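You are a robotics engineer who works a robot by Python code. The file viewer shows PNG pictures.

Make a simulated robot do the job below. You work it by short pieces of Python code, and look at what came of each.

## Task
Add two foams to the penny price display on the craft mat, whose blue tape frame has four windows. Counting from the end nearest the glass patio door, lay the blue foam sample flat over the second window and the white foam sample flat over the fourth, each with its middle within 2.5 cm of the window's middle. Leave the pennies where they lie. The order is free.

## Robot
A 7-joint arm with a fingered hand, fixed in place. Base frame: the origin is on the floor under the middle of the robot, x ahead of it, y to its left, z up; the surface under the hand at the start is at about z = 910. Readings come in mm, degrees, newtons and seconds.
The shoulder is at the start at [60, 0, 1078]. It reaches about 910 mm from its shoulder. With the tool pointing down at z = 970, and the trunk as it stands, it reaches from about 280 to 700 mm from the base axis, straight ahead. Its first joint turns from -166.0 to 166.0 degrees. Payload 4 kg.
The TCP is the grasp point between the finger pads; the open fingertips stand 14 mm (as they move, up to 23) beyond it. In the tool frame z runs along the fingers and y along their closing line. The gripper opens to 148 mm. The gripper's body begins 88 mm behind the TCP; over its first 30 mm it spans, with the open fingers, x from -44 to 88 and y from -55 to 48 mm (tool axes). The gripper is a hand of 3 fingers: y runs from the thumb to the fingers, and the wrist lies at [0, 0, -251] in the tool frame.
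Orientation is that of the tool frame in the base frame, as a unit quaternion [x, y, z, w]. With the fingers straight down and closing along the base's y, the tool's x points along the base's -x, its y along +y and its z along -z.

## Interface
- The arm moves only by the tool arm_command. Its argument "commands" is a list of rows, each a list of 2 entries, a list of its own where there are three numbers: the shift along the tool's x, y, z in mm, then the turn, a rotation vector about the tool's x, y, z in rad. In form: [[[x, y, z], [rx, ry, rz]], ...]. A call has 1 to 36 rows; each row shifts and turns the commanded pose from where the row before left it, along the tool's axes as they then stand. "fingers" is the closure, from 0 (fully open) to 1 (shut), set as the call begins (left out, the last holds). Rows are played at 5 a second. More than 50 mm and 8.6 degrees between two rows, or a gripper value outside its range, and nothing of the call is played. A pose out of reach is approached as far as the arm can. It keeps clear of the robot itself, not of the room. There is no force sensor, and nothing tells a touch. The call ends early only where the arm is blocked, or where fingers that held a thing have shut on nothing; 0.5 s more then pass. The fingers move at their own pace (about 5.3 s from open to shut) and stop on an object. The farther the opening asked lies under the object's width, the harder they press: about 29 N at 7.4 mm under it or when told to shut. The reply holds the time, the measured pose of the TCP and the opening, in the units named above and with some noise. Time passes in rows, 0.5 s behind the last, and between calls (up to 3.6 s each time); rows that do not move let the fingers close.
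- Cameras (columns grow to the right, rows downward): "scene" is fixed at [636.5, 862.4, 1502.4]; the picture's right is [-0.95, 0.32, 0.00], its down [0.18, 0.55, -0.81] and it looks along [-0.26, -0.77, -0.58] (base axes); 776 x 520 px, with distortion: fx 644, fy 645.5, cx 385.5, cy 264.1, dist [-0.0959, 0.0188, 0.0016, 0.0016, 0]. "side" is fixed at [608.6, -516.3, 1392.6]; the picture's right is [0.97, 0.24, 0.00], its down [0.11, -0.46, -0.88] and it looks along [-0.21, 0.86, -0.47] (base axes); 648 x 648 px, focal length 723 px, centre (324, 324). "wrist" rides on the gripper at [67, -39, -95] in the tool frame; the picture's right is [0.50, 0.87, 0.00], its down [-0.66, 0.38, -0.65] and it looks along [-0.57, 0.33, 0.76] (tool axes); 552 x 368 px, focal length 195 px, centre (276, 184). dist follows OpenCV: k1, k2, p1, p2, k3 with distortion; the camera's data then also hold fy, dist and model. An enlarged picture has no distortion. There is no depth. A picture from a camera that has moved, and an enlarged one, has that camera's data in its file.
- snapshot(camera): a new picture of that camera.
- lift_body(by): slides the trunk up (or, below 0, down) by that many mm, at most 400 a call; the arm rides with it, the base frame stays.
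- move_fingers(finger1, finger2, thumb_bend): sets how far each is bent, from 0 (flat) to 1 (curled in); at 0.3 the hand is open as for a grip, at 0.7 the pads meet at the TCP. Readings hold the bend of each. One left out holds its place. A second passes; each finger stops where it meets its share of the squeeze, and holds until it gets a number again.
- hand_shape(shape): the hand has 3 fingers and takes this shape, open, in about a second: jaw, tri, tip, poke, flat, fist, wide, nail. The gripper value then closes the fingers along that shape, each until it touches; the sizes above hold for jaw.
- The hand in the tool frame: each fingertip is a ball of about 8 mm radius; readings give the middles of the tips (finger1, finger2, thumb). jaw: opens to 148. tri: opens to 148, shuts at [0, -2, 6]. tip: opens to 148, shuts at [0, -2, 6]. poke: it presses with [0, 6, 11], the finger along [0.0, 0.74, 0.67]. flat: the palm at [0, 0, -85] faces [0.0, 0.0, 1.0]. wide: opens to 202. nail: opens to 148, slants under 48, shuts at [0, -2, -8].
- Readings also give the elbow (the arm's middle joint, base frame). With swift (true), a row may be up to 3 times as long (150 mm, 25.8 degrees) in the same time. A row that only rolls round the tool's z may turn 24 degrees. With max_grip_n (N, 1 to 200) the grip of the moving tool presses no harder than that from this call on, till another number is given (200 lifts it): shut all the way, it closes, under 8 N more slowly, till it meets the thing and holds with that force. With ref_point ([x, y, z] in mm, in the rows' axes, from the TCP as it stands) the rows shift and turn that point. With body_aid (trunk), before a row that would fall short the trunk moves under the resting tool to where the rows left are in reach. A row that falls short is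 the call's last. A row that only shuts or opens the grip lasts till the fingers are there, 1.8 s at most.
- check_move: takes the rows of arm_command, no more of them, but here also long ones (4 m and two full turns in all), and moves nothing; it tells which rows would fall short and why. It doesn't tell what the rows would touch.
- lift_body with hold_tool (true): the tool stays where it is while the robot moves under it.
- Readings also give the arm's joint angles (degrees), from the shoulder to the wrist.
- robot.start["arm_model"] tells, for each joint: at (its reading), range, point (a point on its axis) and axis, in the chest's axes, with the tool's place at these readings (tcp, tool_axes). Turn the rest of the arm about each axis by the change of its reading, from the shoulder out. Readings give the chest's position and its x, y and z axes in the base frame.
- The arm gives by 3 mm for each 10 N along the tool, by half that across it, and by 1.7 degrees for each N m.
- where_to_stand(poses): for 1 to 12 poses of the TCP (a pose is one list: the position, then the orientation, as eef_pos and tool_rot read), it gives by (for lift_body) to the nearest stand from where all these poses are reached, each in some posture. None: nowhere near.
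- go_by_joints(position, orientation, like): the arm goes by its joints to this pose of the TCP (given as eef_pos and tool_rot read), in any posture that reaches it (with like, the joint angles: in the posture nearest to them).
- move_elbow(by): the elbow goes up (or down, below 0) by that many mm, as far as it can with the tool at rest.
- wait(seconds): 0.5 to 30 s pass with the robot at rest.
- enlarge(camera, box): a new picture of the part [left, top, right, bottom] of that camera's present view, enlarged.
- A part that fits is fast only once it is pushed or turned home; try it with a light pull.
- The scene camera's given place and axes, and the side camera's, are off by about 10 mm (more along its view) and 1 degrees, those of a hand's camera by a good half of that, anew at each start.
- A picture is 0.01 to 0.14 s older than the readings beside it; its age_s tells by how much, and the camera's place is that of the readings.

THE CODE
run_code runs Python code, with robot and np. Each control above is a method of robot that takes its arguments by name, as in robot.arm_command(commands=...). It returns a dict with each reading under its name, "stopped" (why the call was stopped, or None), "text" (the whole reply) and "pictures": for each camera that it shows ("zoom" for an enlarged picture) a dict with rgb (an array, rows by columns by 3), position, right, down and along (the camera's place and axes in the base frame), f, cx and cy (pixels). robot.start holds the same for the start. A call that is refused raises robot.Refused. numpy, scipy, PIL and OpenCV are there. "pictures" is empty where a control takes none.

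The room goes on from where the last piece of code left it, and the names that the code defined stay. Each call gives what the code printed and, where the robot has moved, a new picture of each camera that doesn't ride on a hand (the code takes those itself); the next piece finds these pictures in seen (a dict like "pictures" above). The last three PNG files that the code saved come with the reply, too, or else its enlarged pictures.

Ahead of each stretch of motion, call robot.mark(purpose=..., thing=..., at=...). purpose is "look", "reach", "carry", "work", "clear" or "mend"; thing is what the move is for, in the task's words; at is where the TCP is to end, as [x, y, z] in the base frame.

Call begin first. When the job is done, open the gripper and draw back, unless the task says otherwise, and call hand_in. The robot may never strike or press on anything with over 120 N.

Request:
begin()

```text
The code runs in /workdir/runs/start0.
time_s: 0.0
eef_pos: [377.5, 320.2, 1109.0]
tool_rot: [0.001, 1.0, -0.001, 0.0]
width: 147.9
shape: jaw
bend: [0.3, 0.3, 0.3]
fingertips: [[70.9, 41.0, 6.5], [-71.2, 40.9, 6.8], [0.1, -81.5, 6.0]]
joint angles: [-32.1, 16.4, 16.7, 86.4, -4.7, 77.9, -40.8]
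elbow: [164.3, 78.3, 1391.1]
trunk travel left (down, up): [-513.0, 77.0]
chest position: [0.1, 1.1, 1078.0]
chest axes: [[1.0, -0.0002, 0.0], [0.0002, 1.0, -0.0001], [0.0, 0.0001, 1.0]]
at 0 s; pictures: scene, side
```

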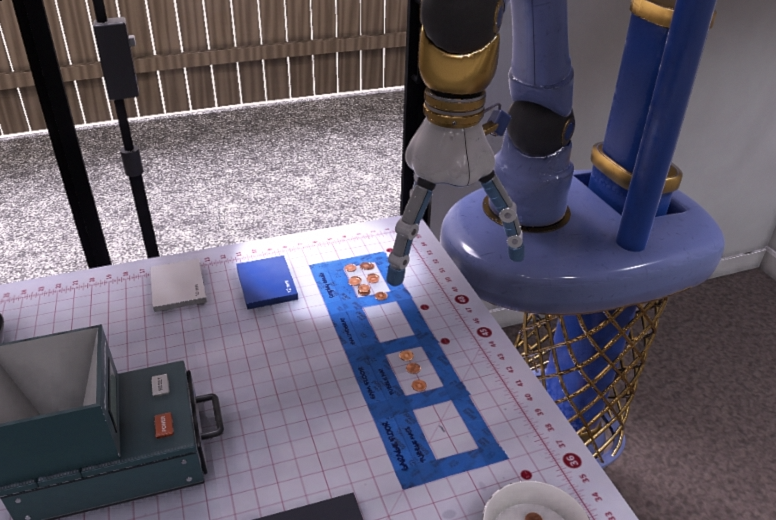

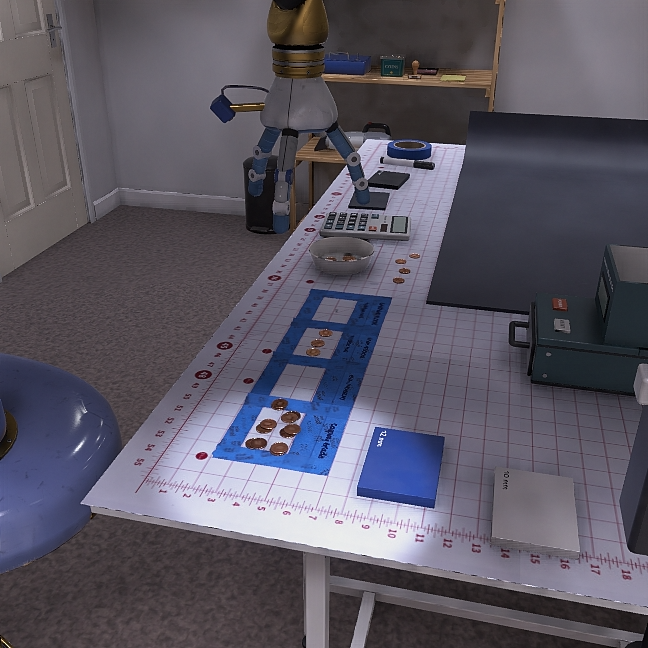

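```python
import numpy as np, cv2, json
from PIL import Image
print(robot.start.keys())
for k,p in robot.start['pictures'].items():
    print(k,{a:(b if a!='rgb' else b.shape) for a,b in p.items()})
print(robot.start['arm_model'])
z1=robot.enlarge(camera='side',box=[340,400,600,580])
z2=robot.enlarge(camera='scene',box=[130,230,330,330])
z3=robot.enlarge(camera='side',box=[190,270,420,500])
for z in (z1,z2,z3):
    print({a:(b if a!='rgb' else b.shape) for a,b in z['pictures']['zoom'].items()})
```

```text
dict_keys(['stopped', 'text', 'time_s', 'eef_pos', 'tool_rot', 'width', 'shape', 'bend', 'fingertips', 'joint angles', 'elbow', 'trunk travel left (down, up)', 'chest position', 'chest axes', 'pictures', 'arm_model'])
scene {'position': array([ 636.5,  862.4, 1502.4]), 'right': array([-0.9487,  0.3162,  0.    ]), 'down': array([ 0.1849,  0.5547, -0.8112]), 'along': array([-0.2565, -0.7696, -0.5848]), 'f': 644.0, 'cx': 385.5, 'cy': 264.1, 'fy': 645.5, 'dist': array([-0.0959,  0.0188,  0.0016,  0.0016,  0.    ]), 'model': 'radial', 'age_s': 0.079, 'rgb': (520, 776, 3)}
wrist {'position': array([ 310. ,  281.3, 1203.9]), 'right': array([-4.980e-01,  8.672e-01, -3.000e-04]), 'down': array([0.6567, 0.3773, 0.6531]), 'along': array([ 0.5665,  0.325 , -0.7573]), 'f': 194.7, 'cx': 276.0, 'cy': 184.0, 'age_s': 0.097, 'rgb': (368, 552, 3)}
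side {'position': array([ 608.6, -516.3, 1392.6]), 'right': array([0.9715, 0.2369, 0.    ]), 'down': array([ 0.111 , -0.455 , -0.8835]), 'along': array([-0.2093,  0.8584, -0.4684]), 'f': 723.3, 'cx': 324.0, 'cy': 324.0, 'age_s': 0.08, 'rgb': (648, 648, 3)}
{'at': [-32.15, 16.35, 16.7, 86.39, -4.72, 77.95, -40.76], 'range': [[-164.0, 164.0], [-84.0, 118.0], [-147.0, 147.0], [2.0, 147.0], [-164.0, 164.0], [-115.0, 115.0], [-172.0, 172.0]], 'point': [[60.0, -0.1, -161.7], [60.0, -0.2, 0.2], [84.0, 15.0, 97.1], [163.0, 77.0, 313.4], [236.4, 157.3, 327.3], [377.0, 320.1, 281.4], [377.0, 320.2, 211.4]], 'axis': [[0.0, 0.0001, -1.0], [-0.5321, 0.8467, 0.0001], [0.2384, 0.1497, 0.9596], [-0.743, 0.6643, 0.081], [0.6391, 0.7403, -0.2087], [-0.7569, 0.6536, 0.0004], [-0.0002, 0.0004, -1.0]], 'slides': [False, False, False, False, False, False, False], 'tcp': [376.9, 320.2, 30.8], 'tool_axes': [[-1.0, 0.0008, 0.0002], [0.0008, 1.0, 0.0004], [-0.0002, 0.0004, -1.0]]}
{'position': array([ 608.6, -516.3, 1392.6]), 'right': array([0.9715, 0.2369, 0.    ]), 'down': array([ 0.111 , -0.455 , -0.8835]), 'along': array([-0.2093,  0.8584, -0.4684]), 'f': 1802.6, 'cx': -39.9, 'cy': -89.7, 'age_s': 0.08, 'rgb': (648, 648, 3)}
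{'position': array([ 636.5,  862.4, 1502.4]), 'right': array([-0.9487,  0.3162,  0.    ]), 'down': array([ 0.1849,  0.5547, -0.8112]), 'along': array([-0.2565, -0.7696, -0.5848]), 'f': 2442.1, 'cx': 986.5, 'cy': 199.1, 'age_s': 0.079, 'rgb': (519, 776, 3)}
{'position': array([ 608.6, -516.3, 1392.6]), 'right': array([0.9715, 0.2369, 0.    ]), 'down': array([ 0.111 , -0.455 , -0.8835]), 'along': array([-0.2093,  0.8584, -0.4684]), 'f': 2037.7, 'cx': 377.5, 'cy': 152.1, 'age_s': 0.08, 'rgb': (648, 648, 3)}
at 0 s; pictures: 002_zoom.png, 003_zoom.png, 004_zoom.png
```

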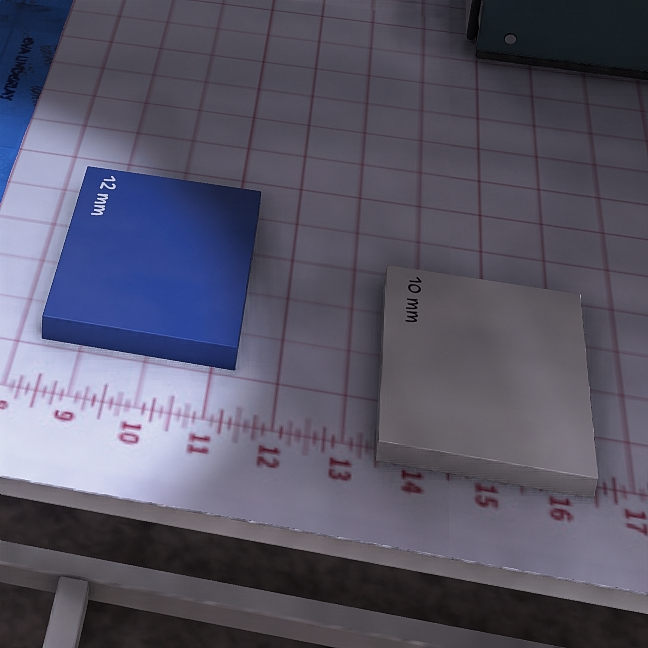

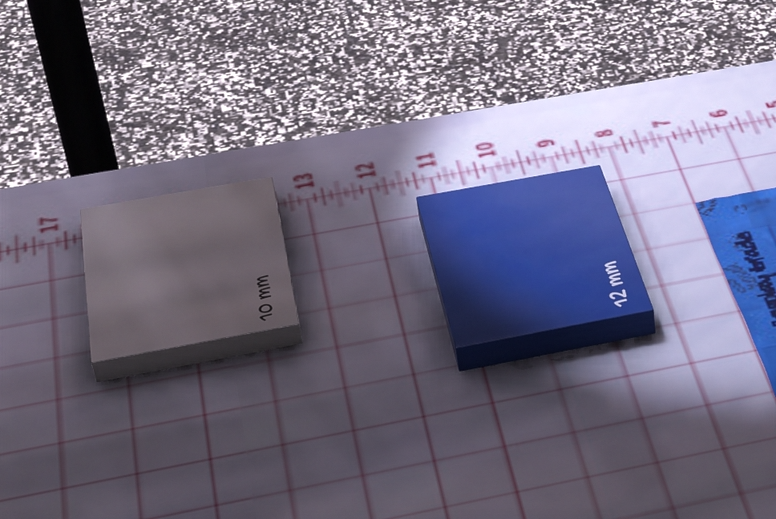

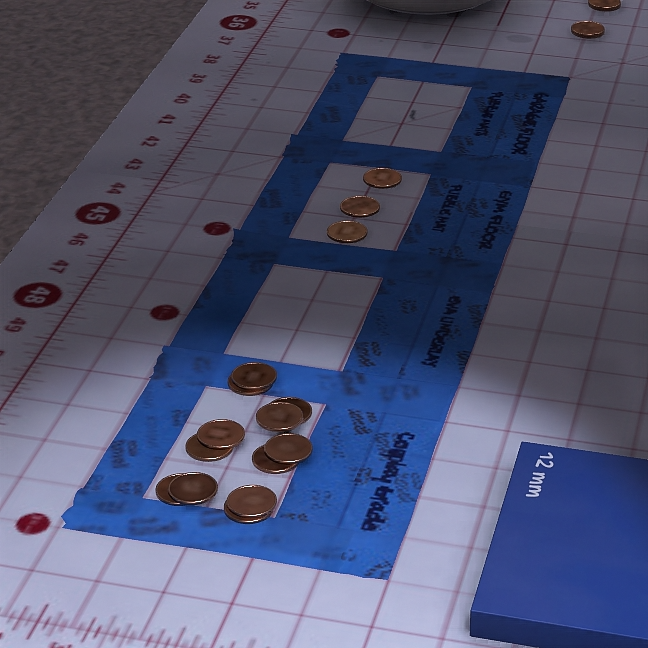

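```python
z4=robot.enlarge(camera='scene',box=[290,235,530,395])
z5=robot.enlarge(camera='scene',box=[340,360,580,520])
w0=robot.snapshot(camera='wrist')
Image.fromarray(z4['pictures']['zoom']['rgb']).save('a.png')
Image.fromarray(z5['pictures']['zoom']['rgb']).save('b.png')
Image.fromarray(w0['pictures']['wrist']['rgb']).resize((1656,1104),Image.LANCZOS).save('c.png')
```

```text
at 0 s; pictures: a.png, b.png, c.png
```

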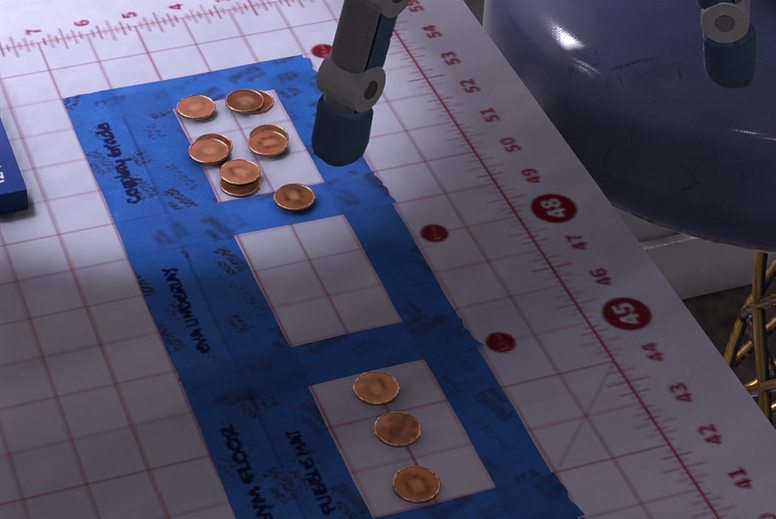

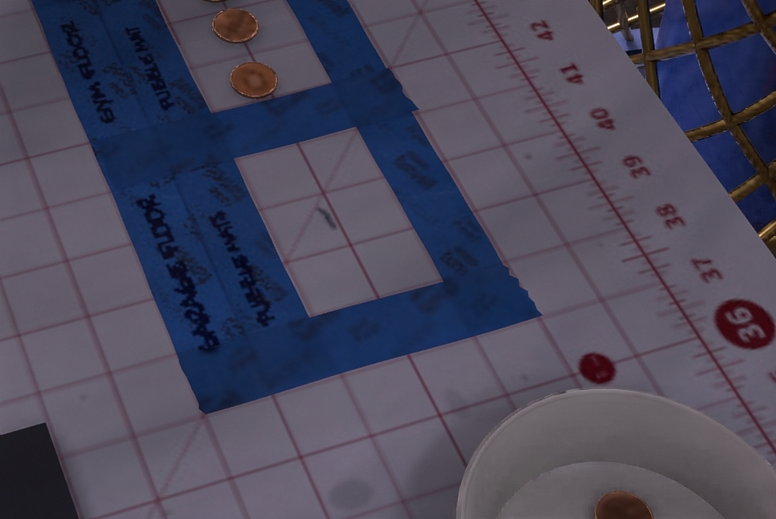

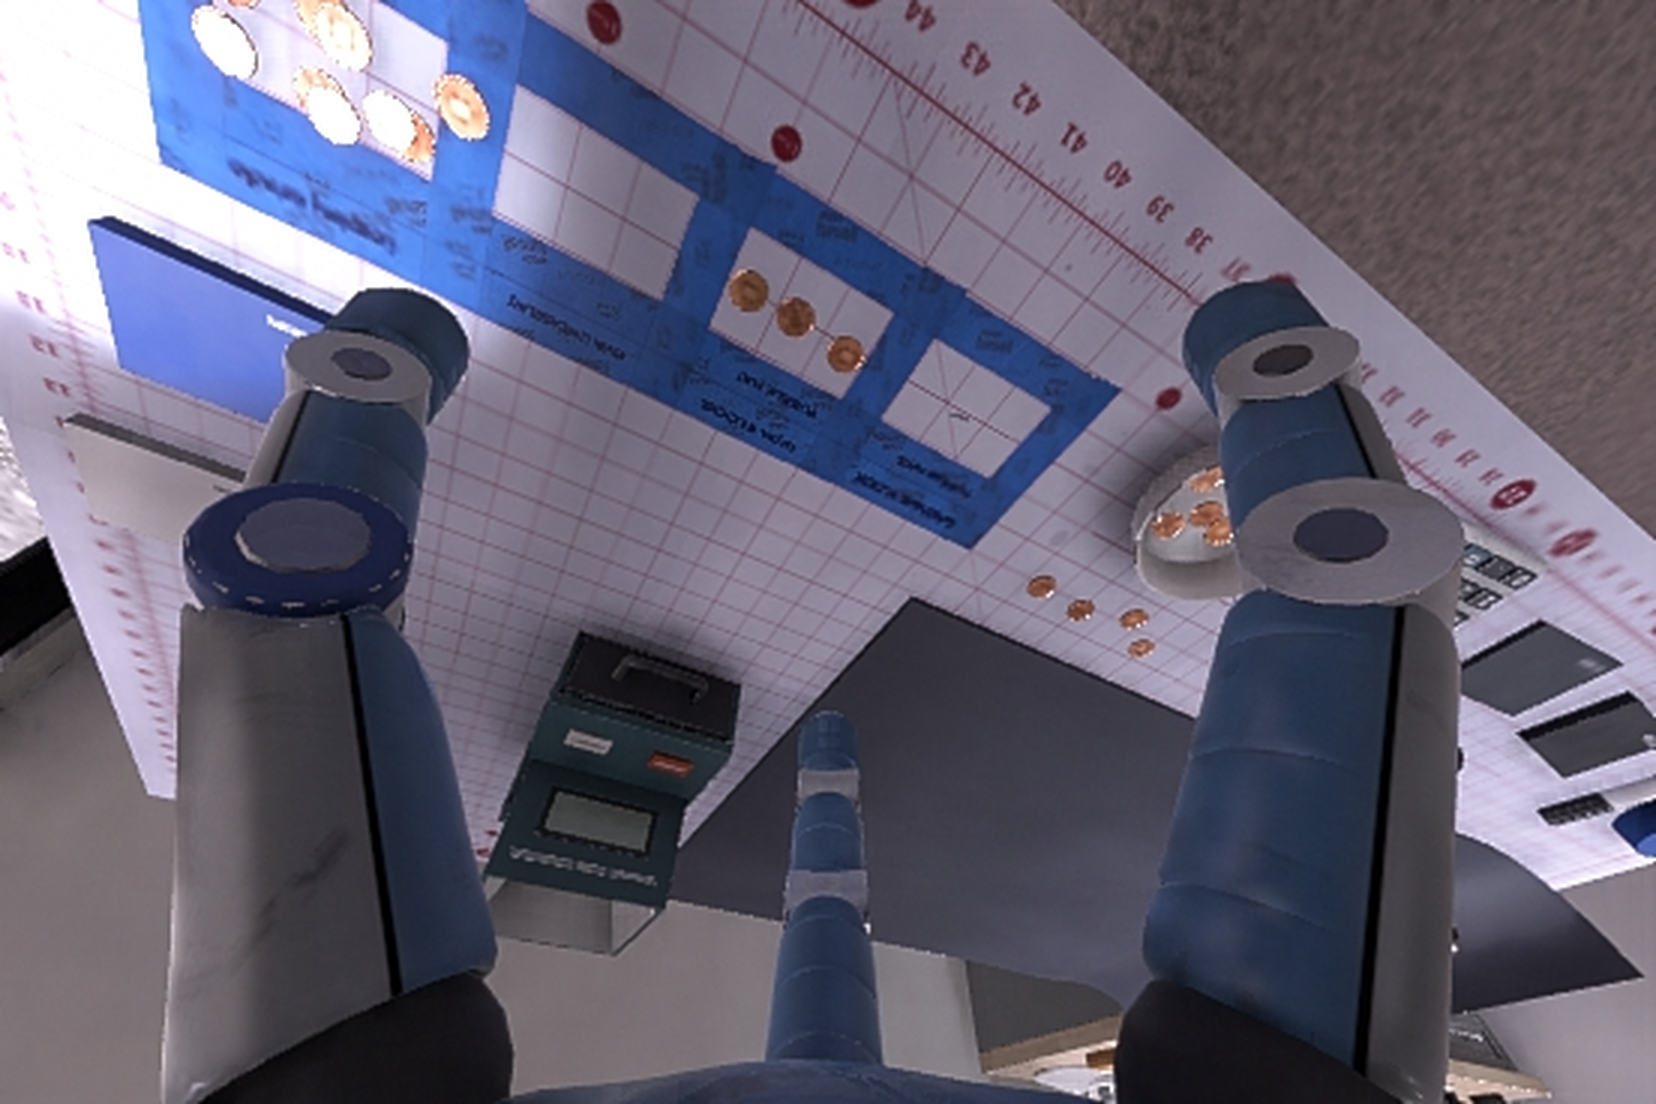

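```python
from scipy.spatial.transform import Rotation as Rot
from scipy.optimize import least_squares
P=lambda z:z['pictures']['zoom']
def ray(p,u,v):
    d=p['right']*(u-p['cx'])/p['f']+p['down']*(v-p['cy'])/p.get('fy',p['f'])+p['along']
    return d/np.linalg.norm(d)
def onz(p,u,v,z):
    d=ray(p,u,v); return p['position']+d*(z-p['position'][2])/d[2]
W0=w0['pictures']['wrist']
def w3(u,v): return ((u+0.5)/3-0.5,(v+0.5)/3-0.5)
obs=[] # name, cam id, pic, u, v
def add(cam,p,d,fn=None):
    for n,(u,v) in d.items():
        if fn: u,v=fn(u,v)
        obs.append((n,cam,p,u,v))
add('side',P(z3),{'w2_mp':(272,265),'w2_pp':(383,277),'w2_pm':(343,371),'w2_mm':(224,354),'w4_mp':(376,77),'w4_pp':(471,87),'w4_pm':(444,151),'w4_mm':(343,141),'f_pp':(569,77),'f_pm':(387,579),'w3_mp':(329,163),'w3_pp':(431,174),'w3_pm':(398,250),'w3_mm':(289,237)})
add('scene',P(z4),{'w2_pm':(235,236),'w2_mm':(344,215),'w2_mp':(402,322),'w2_pp':(290,347),'f_pm':(64,98),'w3_pm':(309,385),'w3_mm':(424,360),'w3_mp':(495,487)})
add('scene',P(z5),{'w4_pm':(235,158),'w4_mm':(356,127),'w4_mp':(443,281),'w4_pp':(309,317),'f_pp':(203,414),'w3_pp':(212,112)})
add('wrist0',W0,{'w2_mm':(516,85),'w2_mp':(699,197),'w2_pp':(662,303),'w2_pm':(493,216),'w4_mm':(935,339),'w4_mp':(1052,409),'w4_pp':(990,479),'w4_pm':(881,421),'f_pp':(972,549),'f_pm':(160,163),'w3_mm':(750,227),'w3_mp':(893,314),'w3_pp':(843,399),'w3_pm':(708,328),'b_mm':(90,221),'b_pm':(118,368)},w3)
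add('side',P(z1),{'b_mp':(87,166),'b_pp':(261,191),'b_pm':(238,347),'b_mm':(42,316),'h_mp':(387,266),'h_pp':(582,294),'h_pm':(598,478),'h_mm':(377,443)})
add('scene',P(z2),{'b_pm':(417,197),'b_mm':(600,166),'b_mp':(654,310),'b_pp':(456,348),'h_pm':(81,210),'h_mm':(272,178),'h_mp':(299,324),'h_pp':(91,363)})
for n in sorted({o[0] for o in obs}):
    z=910+(12 if n[0]=='b' else 10 if n[0]=='h' else 0)
    print(n,[(o[1],np.round(onz(o[2],o[3],o[4],z)[:2],1).tolist()) for o in obs if o[0]==n])
zs=robot.enlarge(camera='side',box=[230,110,390,270])
zc=robot.enlarge(camera='scene',box=[360,170,560,303])
```

```text
b_mm [('wrist0', [515.7, 34.8]), ('side', [509.7, 24.5]), ('scene', [526.4, 25.7])]
b_mp [('side', [509.4, 126.1]), ('scene', [525.5, 127.2])]
b_pm [('wrist0', [592.2, 32.7]), ('side', [586.1, 24.8]), ('scene', [601.3, 23.9])]
b_pp [('side', [585.4, 126.0]), ('scene', [600.7, 126.2])]
f_pm [('side', [474.6, 48.0]), ('scene', [490.9, 46.9]), ('wrist0', [482.1, 54.6])]
f_pp [('side', [473.4, 477.4]), ('scene', [488.9, 477.9]), ('wrist0', [479.8, 487.6])]
h_mm [('side', [639.8, -11.8]), ('scene', [656.1, -11.4])]
h_mp [('side', [640.0, 90.1]), ('scene', [655.1, 90.3])]
h_pm [('side', [715.9, -10.6]), ('scene', [731.6, -12.9])]
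h_pp [('side', [716.2, 90.8]), ('scene', [731.1, 89.5])]
w2_mm [('side', [372.9, 174.2]), ('scene', [390.8, 175.8]), ('wrist0', [380.5, 179.8])]
w2_mp [('side', [372.2, 249.5]), ('scene', [391.1, 251.6]), ('wrist0', [380.5, 256.4])]
w2_pm [('side', [425.4, 173.8]), ('scene', [442.0, 174.4]), ('wrist0', [432.9, 179.8])]
w2_pp [('side', [424.0, 251.3]), ('scene', [441.1, 251.3]), ('wrist0', [431.3, 257.4])]
w3_mm [('side', [372.8, 275.7]), ('scene', [390.7, 276.5]), ('wrist0', [380.0, 280.5])]
w3_mp [('side', [372.1, 351.1]), ('scene', [390.2, 352.1]), ('wrist0', [379.8, 357.5])]
w3_pm [('side', [425.1, 276.2]), ('scene', [440.8, 275.5]), ('wrist0', [431.4, 281.3])]
w3_pp [('side', [424.2, 351.9]), ('scene', [440.2, 352.1]), ('wrist0', [430.6, 359.2])]
w4_mm [('side', [373.0, 375.7]), ('scene', [390.1, 376.9]), ('wrist0', [379.5, 382.8])]
w4_mp [('side', [371.5, 452.6]), ('scene', [389.4, 453.7]), ('wrist0', [378.6, 461.5])]
w4_pm [('side', [425.4, 377.3]), ('scene', [439.8, 376.7]), ('wrist0', [431.4, 384.2])]
w4_pp [('side', [424.1, 452.7]), ('scene', [440.5, 452.9]), ('wrist0', [431.1, 461.9])]
at 0 s; pictures: 008_zoom.png, 009_zoom.png
```

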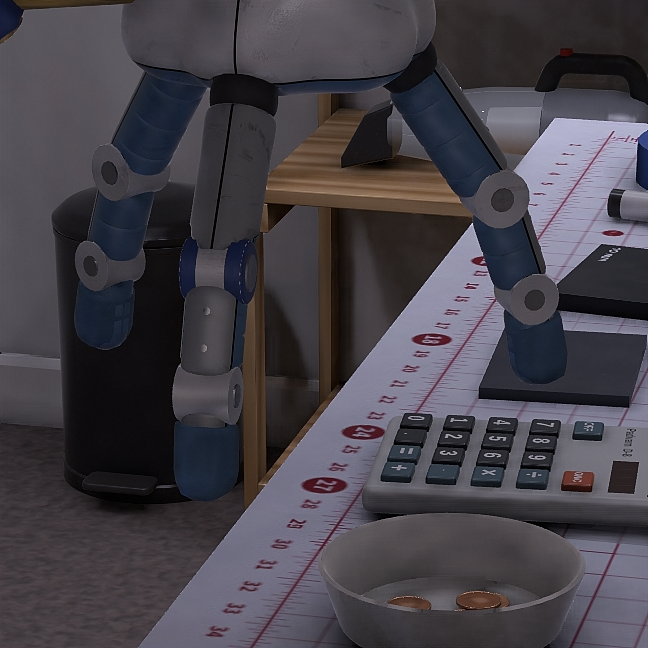

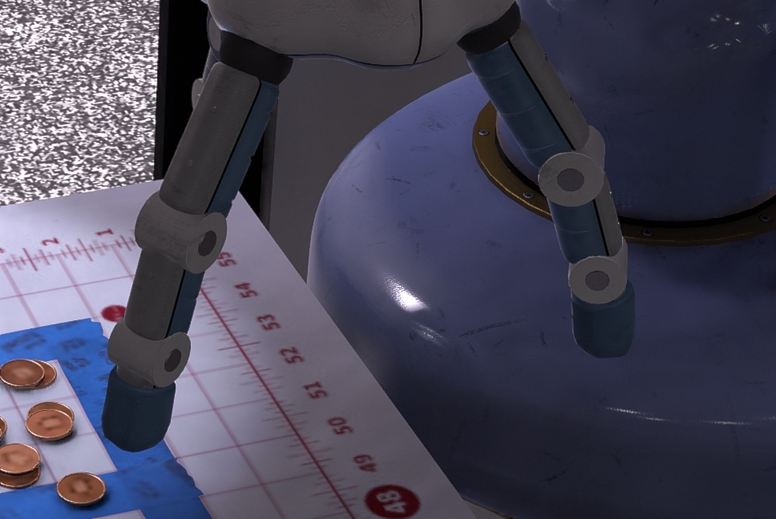

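```python
e1=robot.enlarge(camera='side',box=[448,360,648,560])
e2=robot.enlarge(camera='scene',box=[0,0,300,200])
e3=robot.enlarge(camera='side',box=[235,165,305,235])
```

```text
at 0 s; pictures: 010_zoom.png, 011_zoom.png, 012_zoom.png
```

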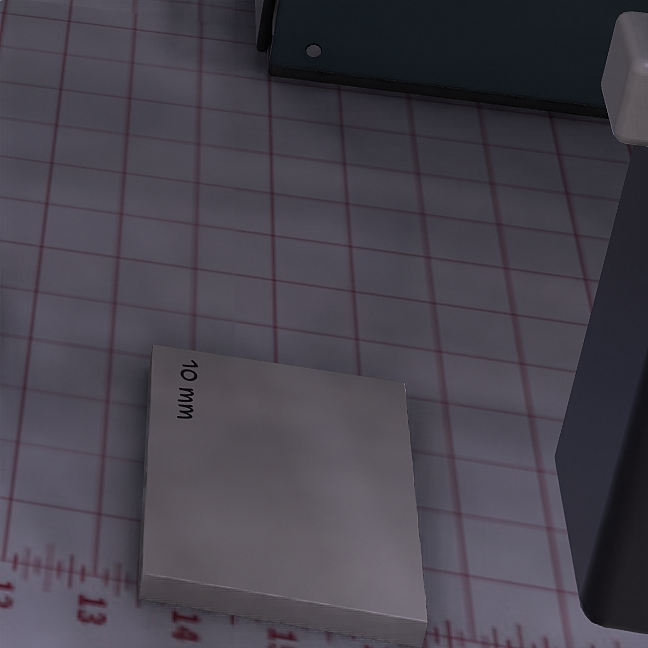

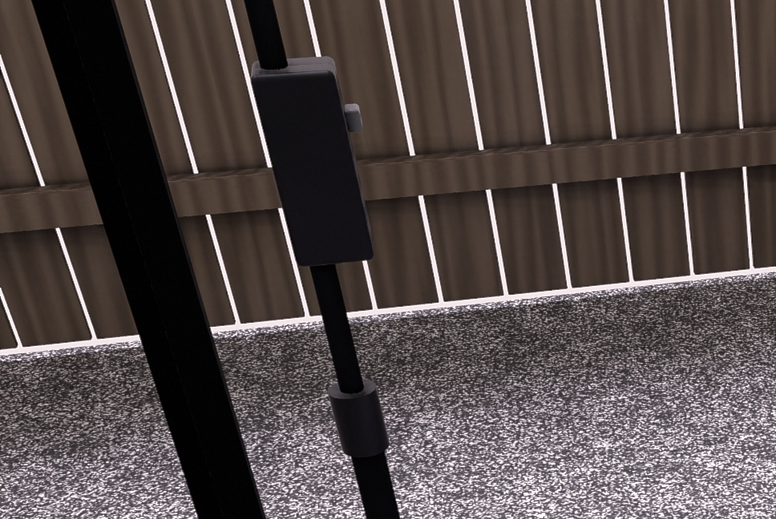

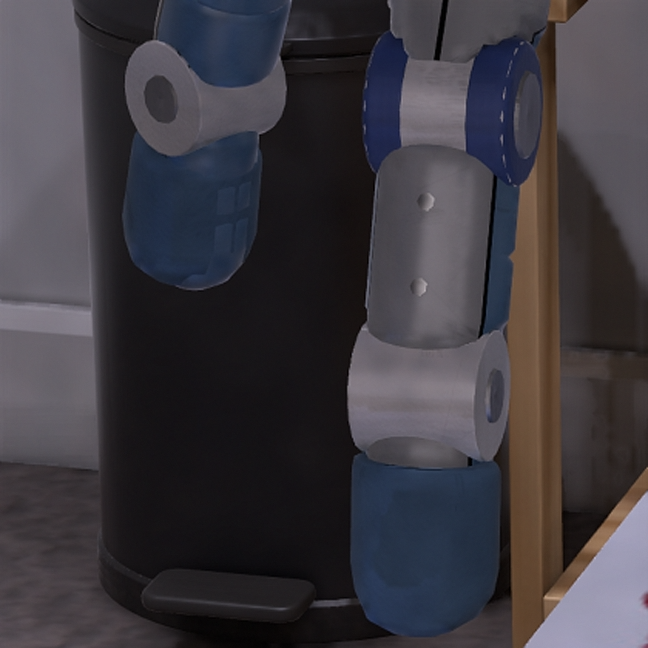

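```python
def tri(*ob):
    A=np.zeros((3,3));b=np.zeros(3)
    for p,u,v in ob:
        d=ray(p,u,v);M=np.eye(3)-np.outer(d,d);A+=M;b+=M@p['position']
    X=np.linalg.solve(A,b)
    return X,[np.linalg.norm(np.cross(X-p['position'],ray(p,u,v))) for p,u,v in ob]
print('stand knob',tri((P(e1),625,80),(P(e2),354,117)))
print('stand box low',tri((P(e1),556,458),(P(e2),372,259)))
def proj(p,X):
    d=np.asarray(X,float)-p['position'];z=d@p['along']
    return np.stack([p['cx']+p['f']*(d@p['right'])/z,p['cy']+p.get('fy',p['f'])*(d@p['down'])/z],-1)
s=robot.start
R0=Rot.from_quat(s['tool_rot']).as_matrix()
tips0=np.array(s['eef_pos'])+np.array(s['fingertips'])@R0.T
print(tips0, proj(P(zs),tips0), proj(P(zc),tips0), proj(W0,tips0)*3+1)
def adj(p,dp,dr):
    q=dict(p);R=Rot.from_rotvec(dr).as_matrix()
    q['position']=p['position']+dp
    for k in('right','down','along'):q[k]=R@p[k]
    return q
tipobs=[('side',P(zs),0,103,326),('side',P(zs),1,538,360),('side',P(zs),2,206,475),('scene',P(zc),0,603,331),('scene',P(zc),1,135,422)]
names=sorted({o[0] for o in obs})
def H(n): return 12 if n[0]=='b' else 10 if n[0]=='h' else 0.2
def unpack(x):
    cams={'side':(x[0:3],x[3:6]),'scene':(x[6:9],x[9:12]),'wrist0':(x[12:15],x[15:18])}
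    pts={n:np.array([x[19+2*i],x[20+2*i],x[18]+H(n)]) for i,n in enumerate(names)}
    return cams,pts
def res(x):
    cams,pts=unpack(x);r=[]
    for n,c,p,u,v in obs:
        sg=0.5 if c=='wrist0' else 1.5
        r+=list((proj(adj(p,*cams[c]),pts[n])-(u,v))/sg)
    for c,p,i,u,v in tipobs:
        r+=list((proj(adj(p,*cams[c]),tips0[i])-(u,v))/np.array([3,6]))
    for c in cams:
        k=0.55 if c=='wrist0' else 1
        r+=list(cams[c][0]/(7*k))+list(cams[c][1]/np.radians(0.7*k))
    r.append((x[18]-910)/5)
    for a,b,L in [('w2_mm','w4_mp',279.4),('w2_pm','w4_pp',279.4)]:
        r.append((np.linalg.norm(pts[a]-pts[b])-L)/3)
    return np.array(r)
x0=np.zeros(19+2*len(names));x0[18]=910
for i,n in enumerate(names):
    x0[19+2*i:21+2*i]=np.mean([onz(o[2],o[3],o[4],910+H(n))[:2] for o in obs if o[0]==n],0)
sol=least_squares(res,x0,x_scale='jac');cams,pts=unpack(sol.x)
cov=np.linalg.inv(sol.jac.T@sol.jac)
print('cost',sol.cost,'z',sol.x[18],np.sqrt(cov[18,18]))
for c in cams:print(c,cams[c][0].round(1),np.degrees(cams[c][1]).round(2))
for n in names:print(n,pts[n].round(1))
zt=sol.x[18]
sc=adj(P(z4),*cams['scene']);sd=adj(P(z3),*cams['side'])
print('penny tape top',onz(sc,294,196,zt+3),onz(sd,254,375,zt+3),'low',onz(sd,250,381,zt+1.5))
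print('w3 pennies',onz(sc,376,387,zt+1.5),onz(sd,347,230,zt+1.5),onz(sc,416,484,zt+1.5),onz(sd,382,177,zt+1.5))
```

```text
stand knob (array([ 690.5208334 , -206.57320255, 1212.79447627]), [np.float64(6.589454420065784), np.float64(6.589454420065832)])
stand box low (array([ 698.44719881, -188.86068425, 1128.30305266]), [np.float64(6.5911841607312285), np.float64(6.59118416073138)])
[[ 306.68212864  361.32863574 1102.41787136]
 [ 448.78164384  360.94383671 1102.11835616]
 [ 377.23698853  238.68852602 1103.16301147]] [[118.05376562 324.02543083]
 [547.57195023 357.89651983]
 [219.07279769 467.19951335]] [[642.25042857 316.1696777 ]
 [170.77343393 411.0473458 ]
 [253.2695091  144.4008205 ]] [[1240.16096488  331.68518095]
 [ 828.94985497  728.99862346]
 [ 419.92044173  333.87141795]]
cost 17.2414311438358 z 911.4628242932488 1.2281626525263607
side [ 1.   4.6 -1.8] [ 0.16 -0.23 -0.02]
scene [-1.3  2.6  4. ] [ 0.18  0.77 -0.22]
wrist0 [-2.4 -0.6  0.2] [-0.51  0.02 -0.3 ]
b_mm [513.4  29.  923.5]
b_mp [513.  129.6 923.5]
b_pm [589.1  27.7 923.5]
b_pp [588.7 129.7 923.5]
f_pm [478.4  50.4 911.7]
f_pp [477.1 480.9 911.7]
h_mm [643.2  -7.4 921.5]
h_mp [643.   94.4 921.5]
h_pm [718.7  -6.5 921.5]
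h_pp [718.9  95.  921.5]
w2_mm [377.3 176.6 911.7]
w2_mp [377.3 252.7 911.7]
w2_pm [429.4 176.3 911.7]
w2_pp [428.3 253.6 911.7]
w3_mm [377.2 277.4 911.7]
w3_mp [376.9 353.6 911.7]
w3_pm [428.6 277.8 911.7]
w3_pp [427.9 354.6 911.7]
w4_mm [377.1 378.6 911.7]
w4_mp [376.3 455.9 911.7]
w4_pm [428.3 379.5 911.7]
w4_pp [428.2 455.7 911.7]
penny tape top [395.82390092 160.28741402 914.46282429] [395.55862941 160.5770098  914.46282429] low [394.55051959 158.06801972 912.96282429]
w3 pennies [402.69713626 288.3941921  912.96282429] [402.35194019 288.75468936 912.96282429] [406.5270703  344.09533341 912.96282429] [406.05326136 343.26898622 912.96282429]
at 0 s; pictures: none, as the robot has not moved
```

```python
Rdown=Rot.from_quat([0,1,0,0])
def ori(yaw,tilt=0): # yaw about base z; tilt>0 lowers the thumb
    return Rot.from_euler('z',yaw,degrees=True)*Rdown*Rot.from_euler('x',-tilt,degrees=True)
def rows_from(p0,R0,poses):
    rows=[];p,R=np.array(p0,float),R0
    for q,S in poses:
        rows.append([R.inv().apply(np.array(q)-p).tolist(),(R.inv()*S).as_rotvec().tolist()]);p,R=np.array(q,float),S
    return rows
p0=np.array(s['eef_pos']);Rs=Rot.from_quat(s['tool_rot'])
print(ori(90,2.5).apply([0,-70,11]),ori(90,2.5).apply([39,22.5,15]))
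for yaw,off in((90,-24),(-90,24)):
    R=ori(yaw,2.5)
    poses=[([551+off,79,990],R),([551+off,79,935],R),([403+off,224,970],R),([403+off,224,935],R),([681+off,44,980],R),([681+off,44,935],R),([403+off,417,980],R),([403+off,417,935],R)]
    print(yaw,robot.check_move(commands=rows_from(p0,Rs,poses))['text'])
```

```text
[ 6.94535622e+01 -1.15772192e-14 -1.40428876e+01] [-23.1328758  -39.         -14.00428711]
90 every row is in reach
fingertips at the last pose, as now bent (base frame): [[337.0, 346.0, 931.0], [337.0, 488.0, 931.0], [460.0, 418.0, 925.0]]
-90 every row is in reach
fingertips at the last pose, as now bent (base frame): [[467.0, 489.0, 931.0], [468.0, 347.0, 931.0], [345.0, 418.0, 925.0]]
at 0 s; pictures: scene, side
```

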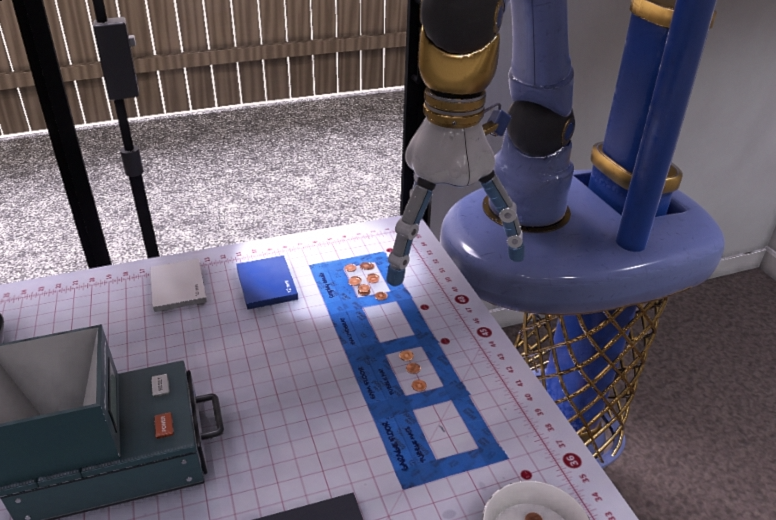

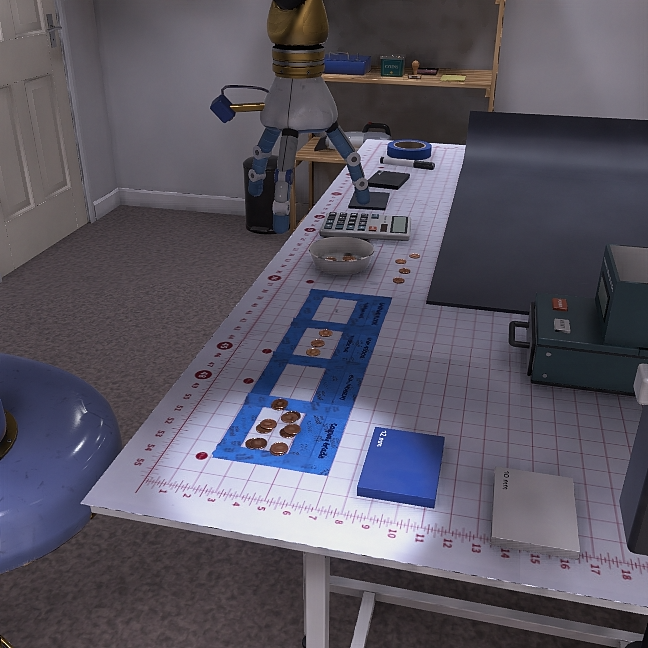

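```python
from scipy.spatial.transform import Slerp
cmd={'p':np.array(s['eef_pos'],float),'R':Rs}
def show(r):
    print({k:r[k] for k in ('stopped','time_s','eef_pos','tool_rot','width','bend','fingertips','joint angles','chest position')})
    R=Rot.from_quat(r['tool_rot']);print(' tips',(np.array(r['eef_pos'])+R.apply(r['fingertips'])).round(1).tolist(),'err',(np.array(r['eef_pos'])-cmd['p']).round(1),np.degrees((R*cmd['R'].inv()).as_rotvec()).round(2))
def bez(c,t):
    c=[np.array(a,float) for a in c]
    while len(c)>1:c=[(1-t)*a+t*b for a,b in zip(c[:-1],c[1:])]
    return c[0]
def path(ctrl,R1=None,step=40,dang=7.5,nmin=2):
    c=[cmd['p']]+list(ctrl);R1=cmd['R'] if R1 is None else R1
    T=np.linspace(0,1,300);Q=np.array([bez(c,t) for t in T]);L=np.r_[0,np.cumsum(np.linalg.norm(np.diff(Q,axis=0),axis=1))]
    ang=np.degrees((cmd['R'].inv()*R1).magnitude())
    n=max(nmin,int(np.ceil(1.5*max(L[-1]/step,ang/dang))))
    sl=Slerp([0,1],Rot.concatenate([cmd['R'],R1]));out=[]
    for i in range(1,n+1):
        u=i/n;u=3*u*u-2*u**3
        out.append((bez(c,np.interp(u*L[-1],L,T)),sl(min(u,1.0))))
    return out
def play(poses,**kw):
    r=robot.arm_command(commands=rows_from(cmd['p'],cmd['R'],poses),**kw)
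    cmd['p'],cmd['R']=np.array(poses[-1][0],float),poses[-1][1]
    show(r);return r
robot.mark(purpose='reach',thing='blue foam sample',at=[572,79,934])
r=robot.move_fingers(finger1=0.5,finger2=0.5);show(r)
r=play(path([[572,79,1090],[572,79,985]],ori(-90,2.5)))
w1=robot.snapshot(camera='wrist');W1=w1['pictures']['wrist'];r1=r
Image.fromarray(W1['rgb']).resize((1656,1104),Image.LANCZOS).save('c.png')
g1=robot.enlarge(camera='side',box=[320,330,510,520]);Image.fromarray(P(g1)['rgb']).save('a.png')
g2=robot.enlarge(camera='scene',box=[170,190,365,320]);Image.fromarray(P(g2)['rgb']).save('b.png')
```

```text
{'stopped': None, 'time_s': 1.3, 'eef_pos': [377.5, 320.2, 1109.0], 'tool_rot': [0.001, 1.0, -0.001, 0.0], 'width': 100.8, 'bend': [0.47, 0.47, 0.32], 'fingertips': [[44.7, 25.4, 8.1], [-44.5, 24.8, 7.7], [0.1, -81.5, 6.0]], 'joint angles': [-32.1, 16.4, 16.7, 86.4, -4.7, 78.0, -40.8], 'chest position': [0.1, 1.1, 1078.0]}
 tips [[332.9, 345.7, 1100.8], [422.0, 344.9, 1101.3], [377.2, 238.7, 1103.2]] err [0. 0. 0.] [0. 0. 0.]
{'stopped': None, 'time_s': 5.2, 'eef_pos': [572.3, 79.0, 983.3], 'tool_rot': [0.707, 0.707, 0.016, 0.014], 'width': 96.7, 'bend': [0.5, 0.5, 0.32], 'fingertips': [[39.3, 22.3, 6.2], [-38.9, 22.9, 5.9], [0.1, -81.5, 6.0]], 'joint angles': [-13.7, 30.8, -6.8, 86.5, 3.7, 60.5, 6.2], 'chest position': [0.3, 1.1, 1078.0]}
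 tips [[594.8, 118.3, 978.2], [595.4, 40.1, 978.3], [491.1, 79.1, 973.8]] err [ 0.3  0.  -1.7] [0.16 0.07 0.  ]
at 5 s; pictures: scene, side, c.png, a.png, b.png
```

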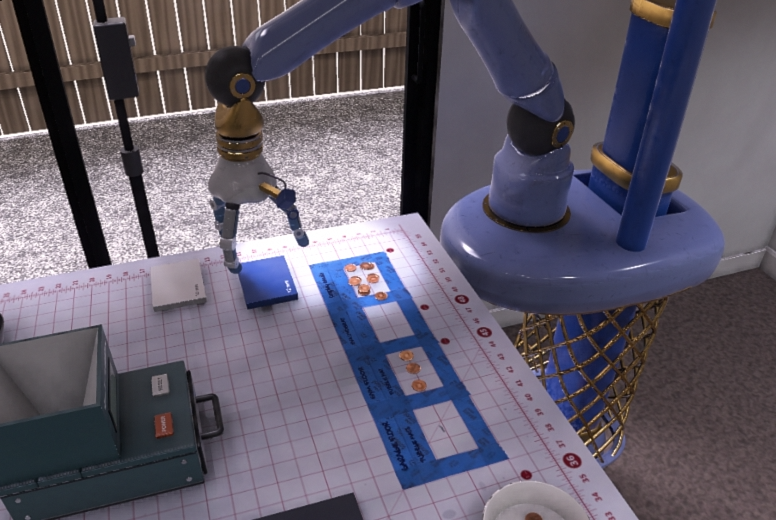

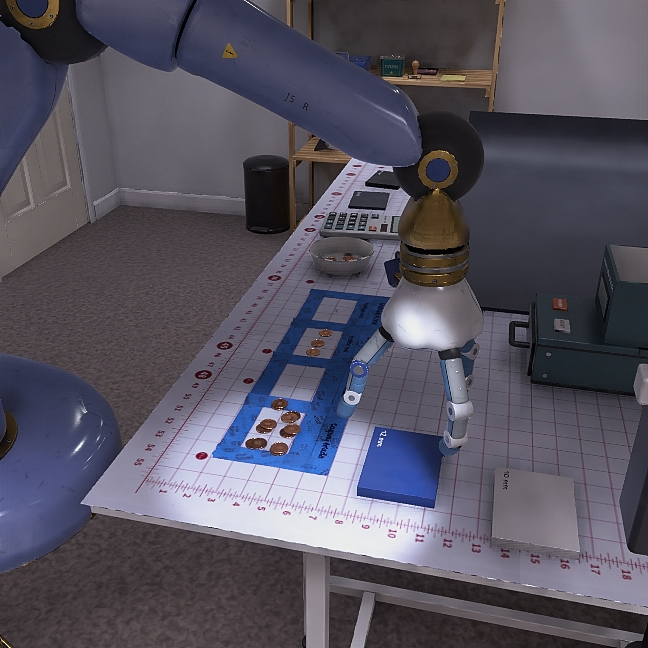

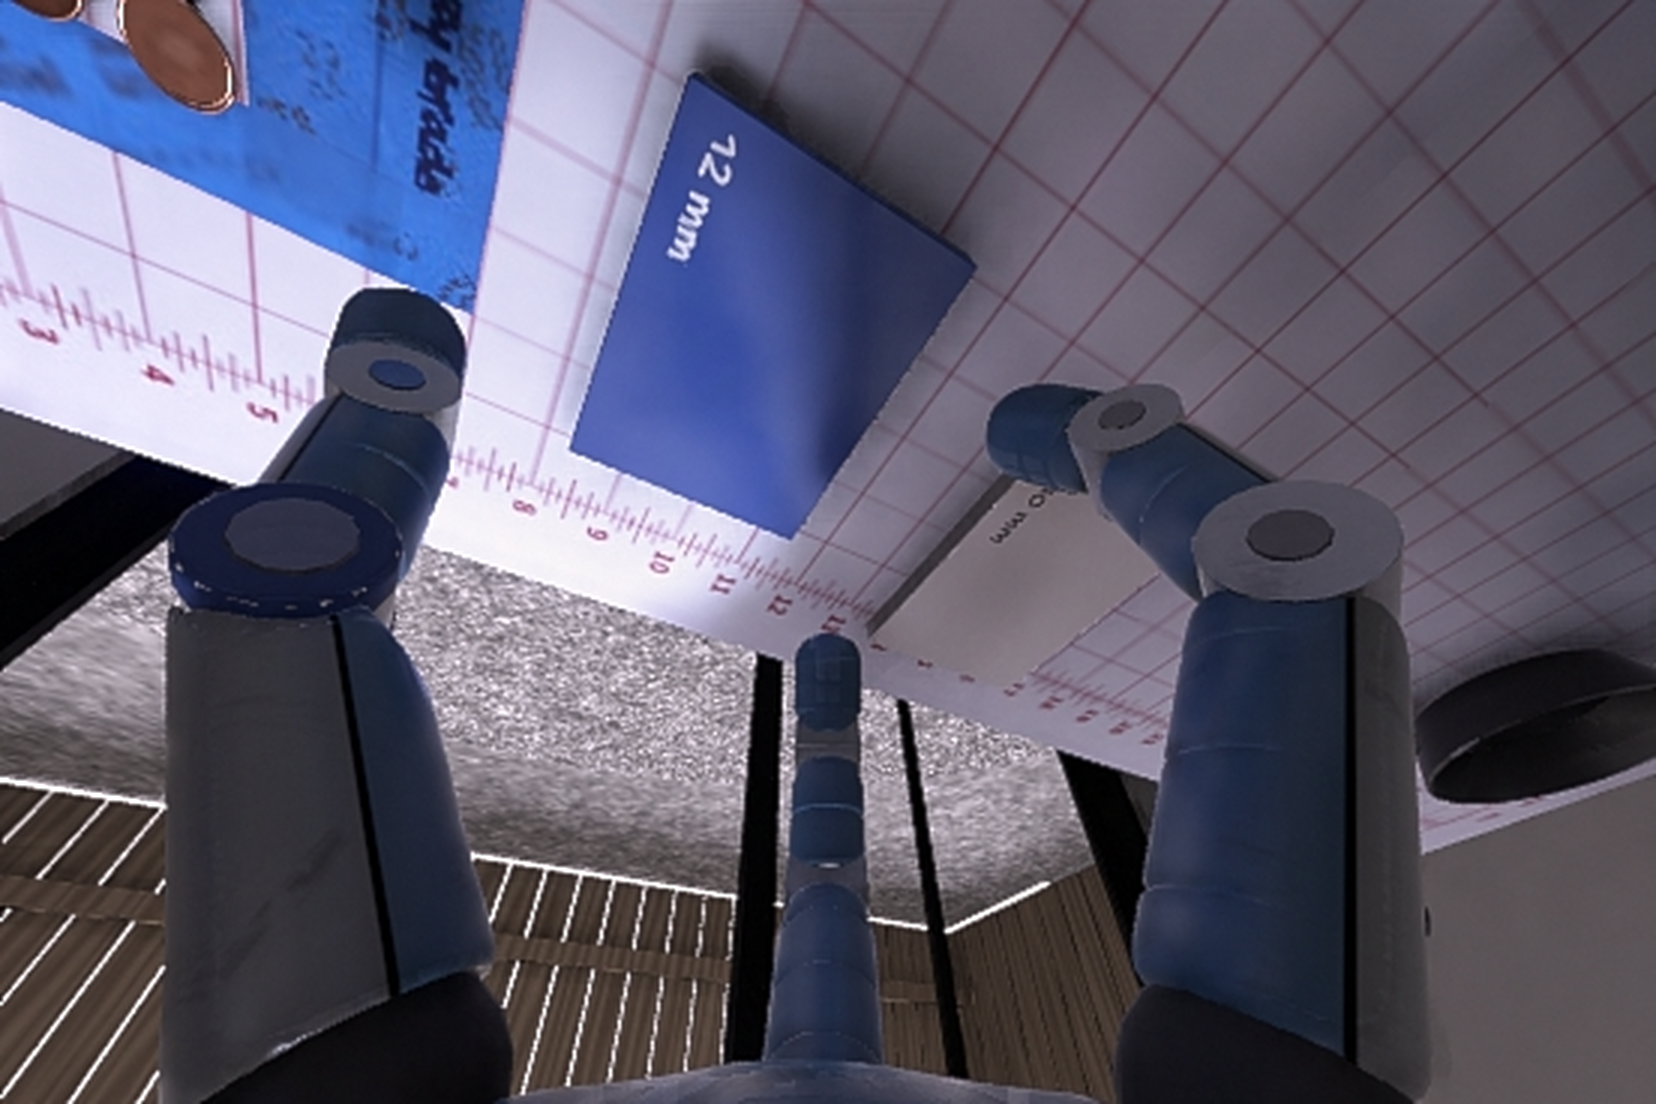

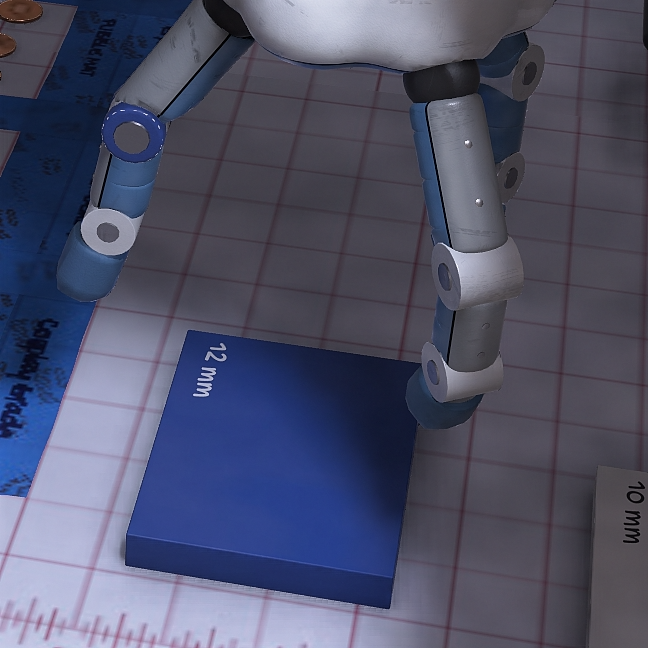

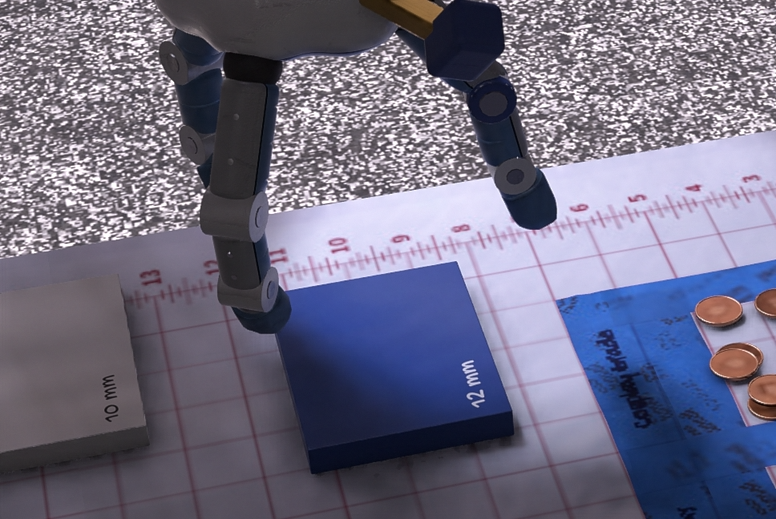

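```python
add('wrist1',W1,{'b_mp':(691,74),'b_pp':(976,267),'b_pm':(792,541),'b_mm':(569,449),'f_pm':(473,314),'h_mm':(871,640)},w3)
tipobs2=[(c,p,tips0[i],u,v) for c,p,i,u,v in tipobs]
R1m=Rot.from_quat(r1['tool_rot']);tips1=np.array(r1['eef_pos'])+R1m.apply(r1['fingertips'])
tipobs2+=[('side',P(g1),tips1[2],85,277),('side',P(g1),tips1[1],440,402),('scene',P(g2),tips1[2],534,210),('scene',P(g2),tips1[0],264,312)]
toolR={'wrist0':Rs,'wrist1':R1m}
def unpack(x):
    cams={'side':(x[0:3],x[3:6]),'scene':(x[6:9],x[9:12])}
    for k,R in toolR.items(): cams[k]=(R.apply(x[12:15]),R.apply(x[15:18]))
    pts={n:np.array([x[19+2*i],x[20+2*i],x[18]+H(n)]) for i,n in enumerate(names)}
    return cams,pts
def res(x):
    cams,pts=unpack(x);r=[]
    for n,c,p,u,v in obs:
        sg=0.5 if c[0]=='w' else 1.5
        r+=list((proj(adj(p,*cams[c]),pts[n])-(u,v))/sg)
    for c,p,X,u,v in tipobs2:
        r+=list((proj(adj(p,*cams[c]),X)-(u,v))/np.array([3,6]))
    for c in ('side','scene','wrist0'):
        k=0.55 if c=='wrist0' else 1
        r+=list(cams[c][0]/(7*k))+list(cams[c][1]/np.radians(0.7*k))
    r.append((x[18]-910)/5)
    return np.array(r)
sol=least_squares(res,x0,x_scale='jac');cams,pts=unpack(sol.x)
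cov=np.linalg.inv(sol.jac.T@sol.jac)
print('cost',sol.cost,len(sol.fun),'z',sol.x[18],np.sqrt(cov[18,18]))
for c in cams:print(c,cams[c][0].round(1),np.degrees(cams[c][1]).round(2))
for n in names:print(n,pts[n].round(1))
zt=sol.x[18]
sc=adj(P(z4),*cams['scene']);sd=adj(P(z3),*cams['side'])
print('penny tape top',onz(sc,294,196,zt+3),onz(sd,254,375,zt+3),'low',onz(sd,250,381,zt+1.5))
print('w3 pennies',onz(sc,376,387,zt+1.5),onz(sd,347,230,zt+1.5),onz(sc,416,484,zt+1.5),onz(sd,382,177,zt+1.5))
```

```text
cost 25.63647102257352 169 z 911.3784067399018 0.8398215094763305
side [-0.3  6.6 -3.1] [ 0.23 -0.33 -0.05]
scene [0.4 4.2 3.4] [ 0.17  0.88 -0.28]
wrist0 [-1.6  0.8  1.3] [-0.44  0.21 -0.3 ]
wrist1 [0.8 1.6 1.3] [ 0.22  0.44 -0.29]
b_mm [513.1  30.7 923.4]
b_mp [513.1 131.1 923.4]
b_pm [588.7  29.6 923.4]
b_pp [588.1 130.9 923.4]
f_pm [478.4  52.1 911.6]
f_pp [477.3 482.8 911.6]
h_mm [642.9  -5.  921.4]
h_mp [642.8  96.4 921.4]
h_pm [718.3  -4.4 921.4]
h_pp [718.6  97.1 921.4]
w2_mm [377.3 178.1 911.6]
w2_mp [377.3 254.4 911.6]
w2_pm [429.4 177.9 911.6]
w2_pp [428.2 255.3 911.6]
w3_mm [377.2 279.2 911.6]
w3_mp [377.  355.4 911.6]
w3_pm [428.6 279.5 911.6]
w3_pp [427.9 356.4 911.6]
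w4_mm [377.1 380.5 911.6]
w4_mp [376.4 457.8 911.6]
w4_pm [428.4 381.4 911.6]
w4_pp [428.4 457.6 911.6]
penny tape top [395.62476534 161.95359391 914.37840674] [395.63551942 162.15453438 914.37840674] low [394.63151074 159.64865397 912.87840674]
w3 pennies [402.65384686 290.10573684 912.87840674] [402.40326693 290.4028885  912.87840674] [406.55316575 345.82294135 912.87840674] [406.09301791 344.97388476 912.87840674]
at 5 s; pictures: none, as the robot has not moved
```

```python
RG=ori(-90,0)
robot.mark(purpose='reach',thing='blue foam sample',at=[578,80.6,927])
r=play(path([[578,80.6,965],[578,80.6,928.7]],RG,step=18),max_grip_n=10)
def views(sbox,cbox):
    global Wn,gs,gc
    Wn=robot.snapshot(camera='wrist')['pictures']['wrist']
    Image.fromarray(Wn['rgb']).resize((1656,1104),Image.LANCZOS).save('c.png')
    gs=P(robot.enlarge(camera='side',box=sbox));Image.fromarray(gs['rgb']).save('a.png')
    gc=P(robot.enlarge(camera='scene',box=cbox));Image.fromarray(gc['rgb']).save('b.png')
views([335,395,470,530],[200,225,340,318])
```

```text
{'stopped': None, 'time_s': 6.7, 'eef_pos': [577.2, 81.5, 926.9], 'tool_rot': [0.708, 0.707, 0.001, -0.003], 'width': 96.7, 'bend': [0.5, 0.5, 0.32], 'fingertips': [[39.3, 22.3, 6.2], [-38.9, 22.9, 5.9], [0.1, -81.5, 6.0]], 'joint angles': [-12.8, 37.5, -6.0, 85.7, 4.7, 57.2, 5.6], 'chest position': [0.1, 1.0, 1078.0]}
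 tips [[599.5, 120.8, 920.9], [600.0, 42.6, 920.7], [495.7, 81.7, 921.1]] err [-0.8  0.9 -1.8] [ 0.32  0.16 -0.08]
at 7 s; pictures: scene, side, c.png, a.png, b.png
```

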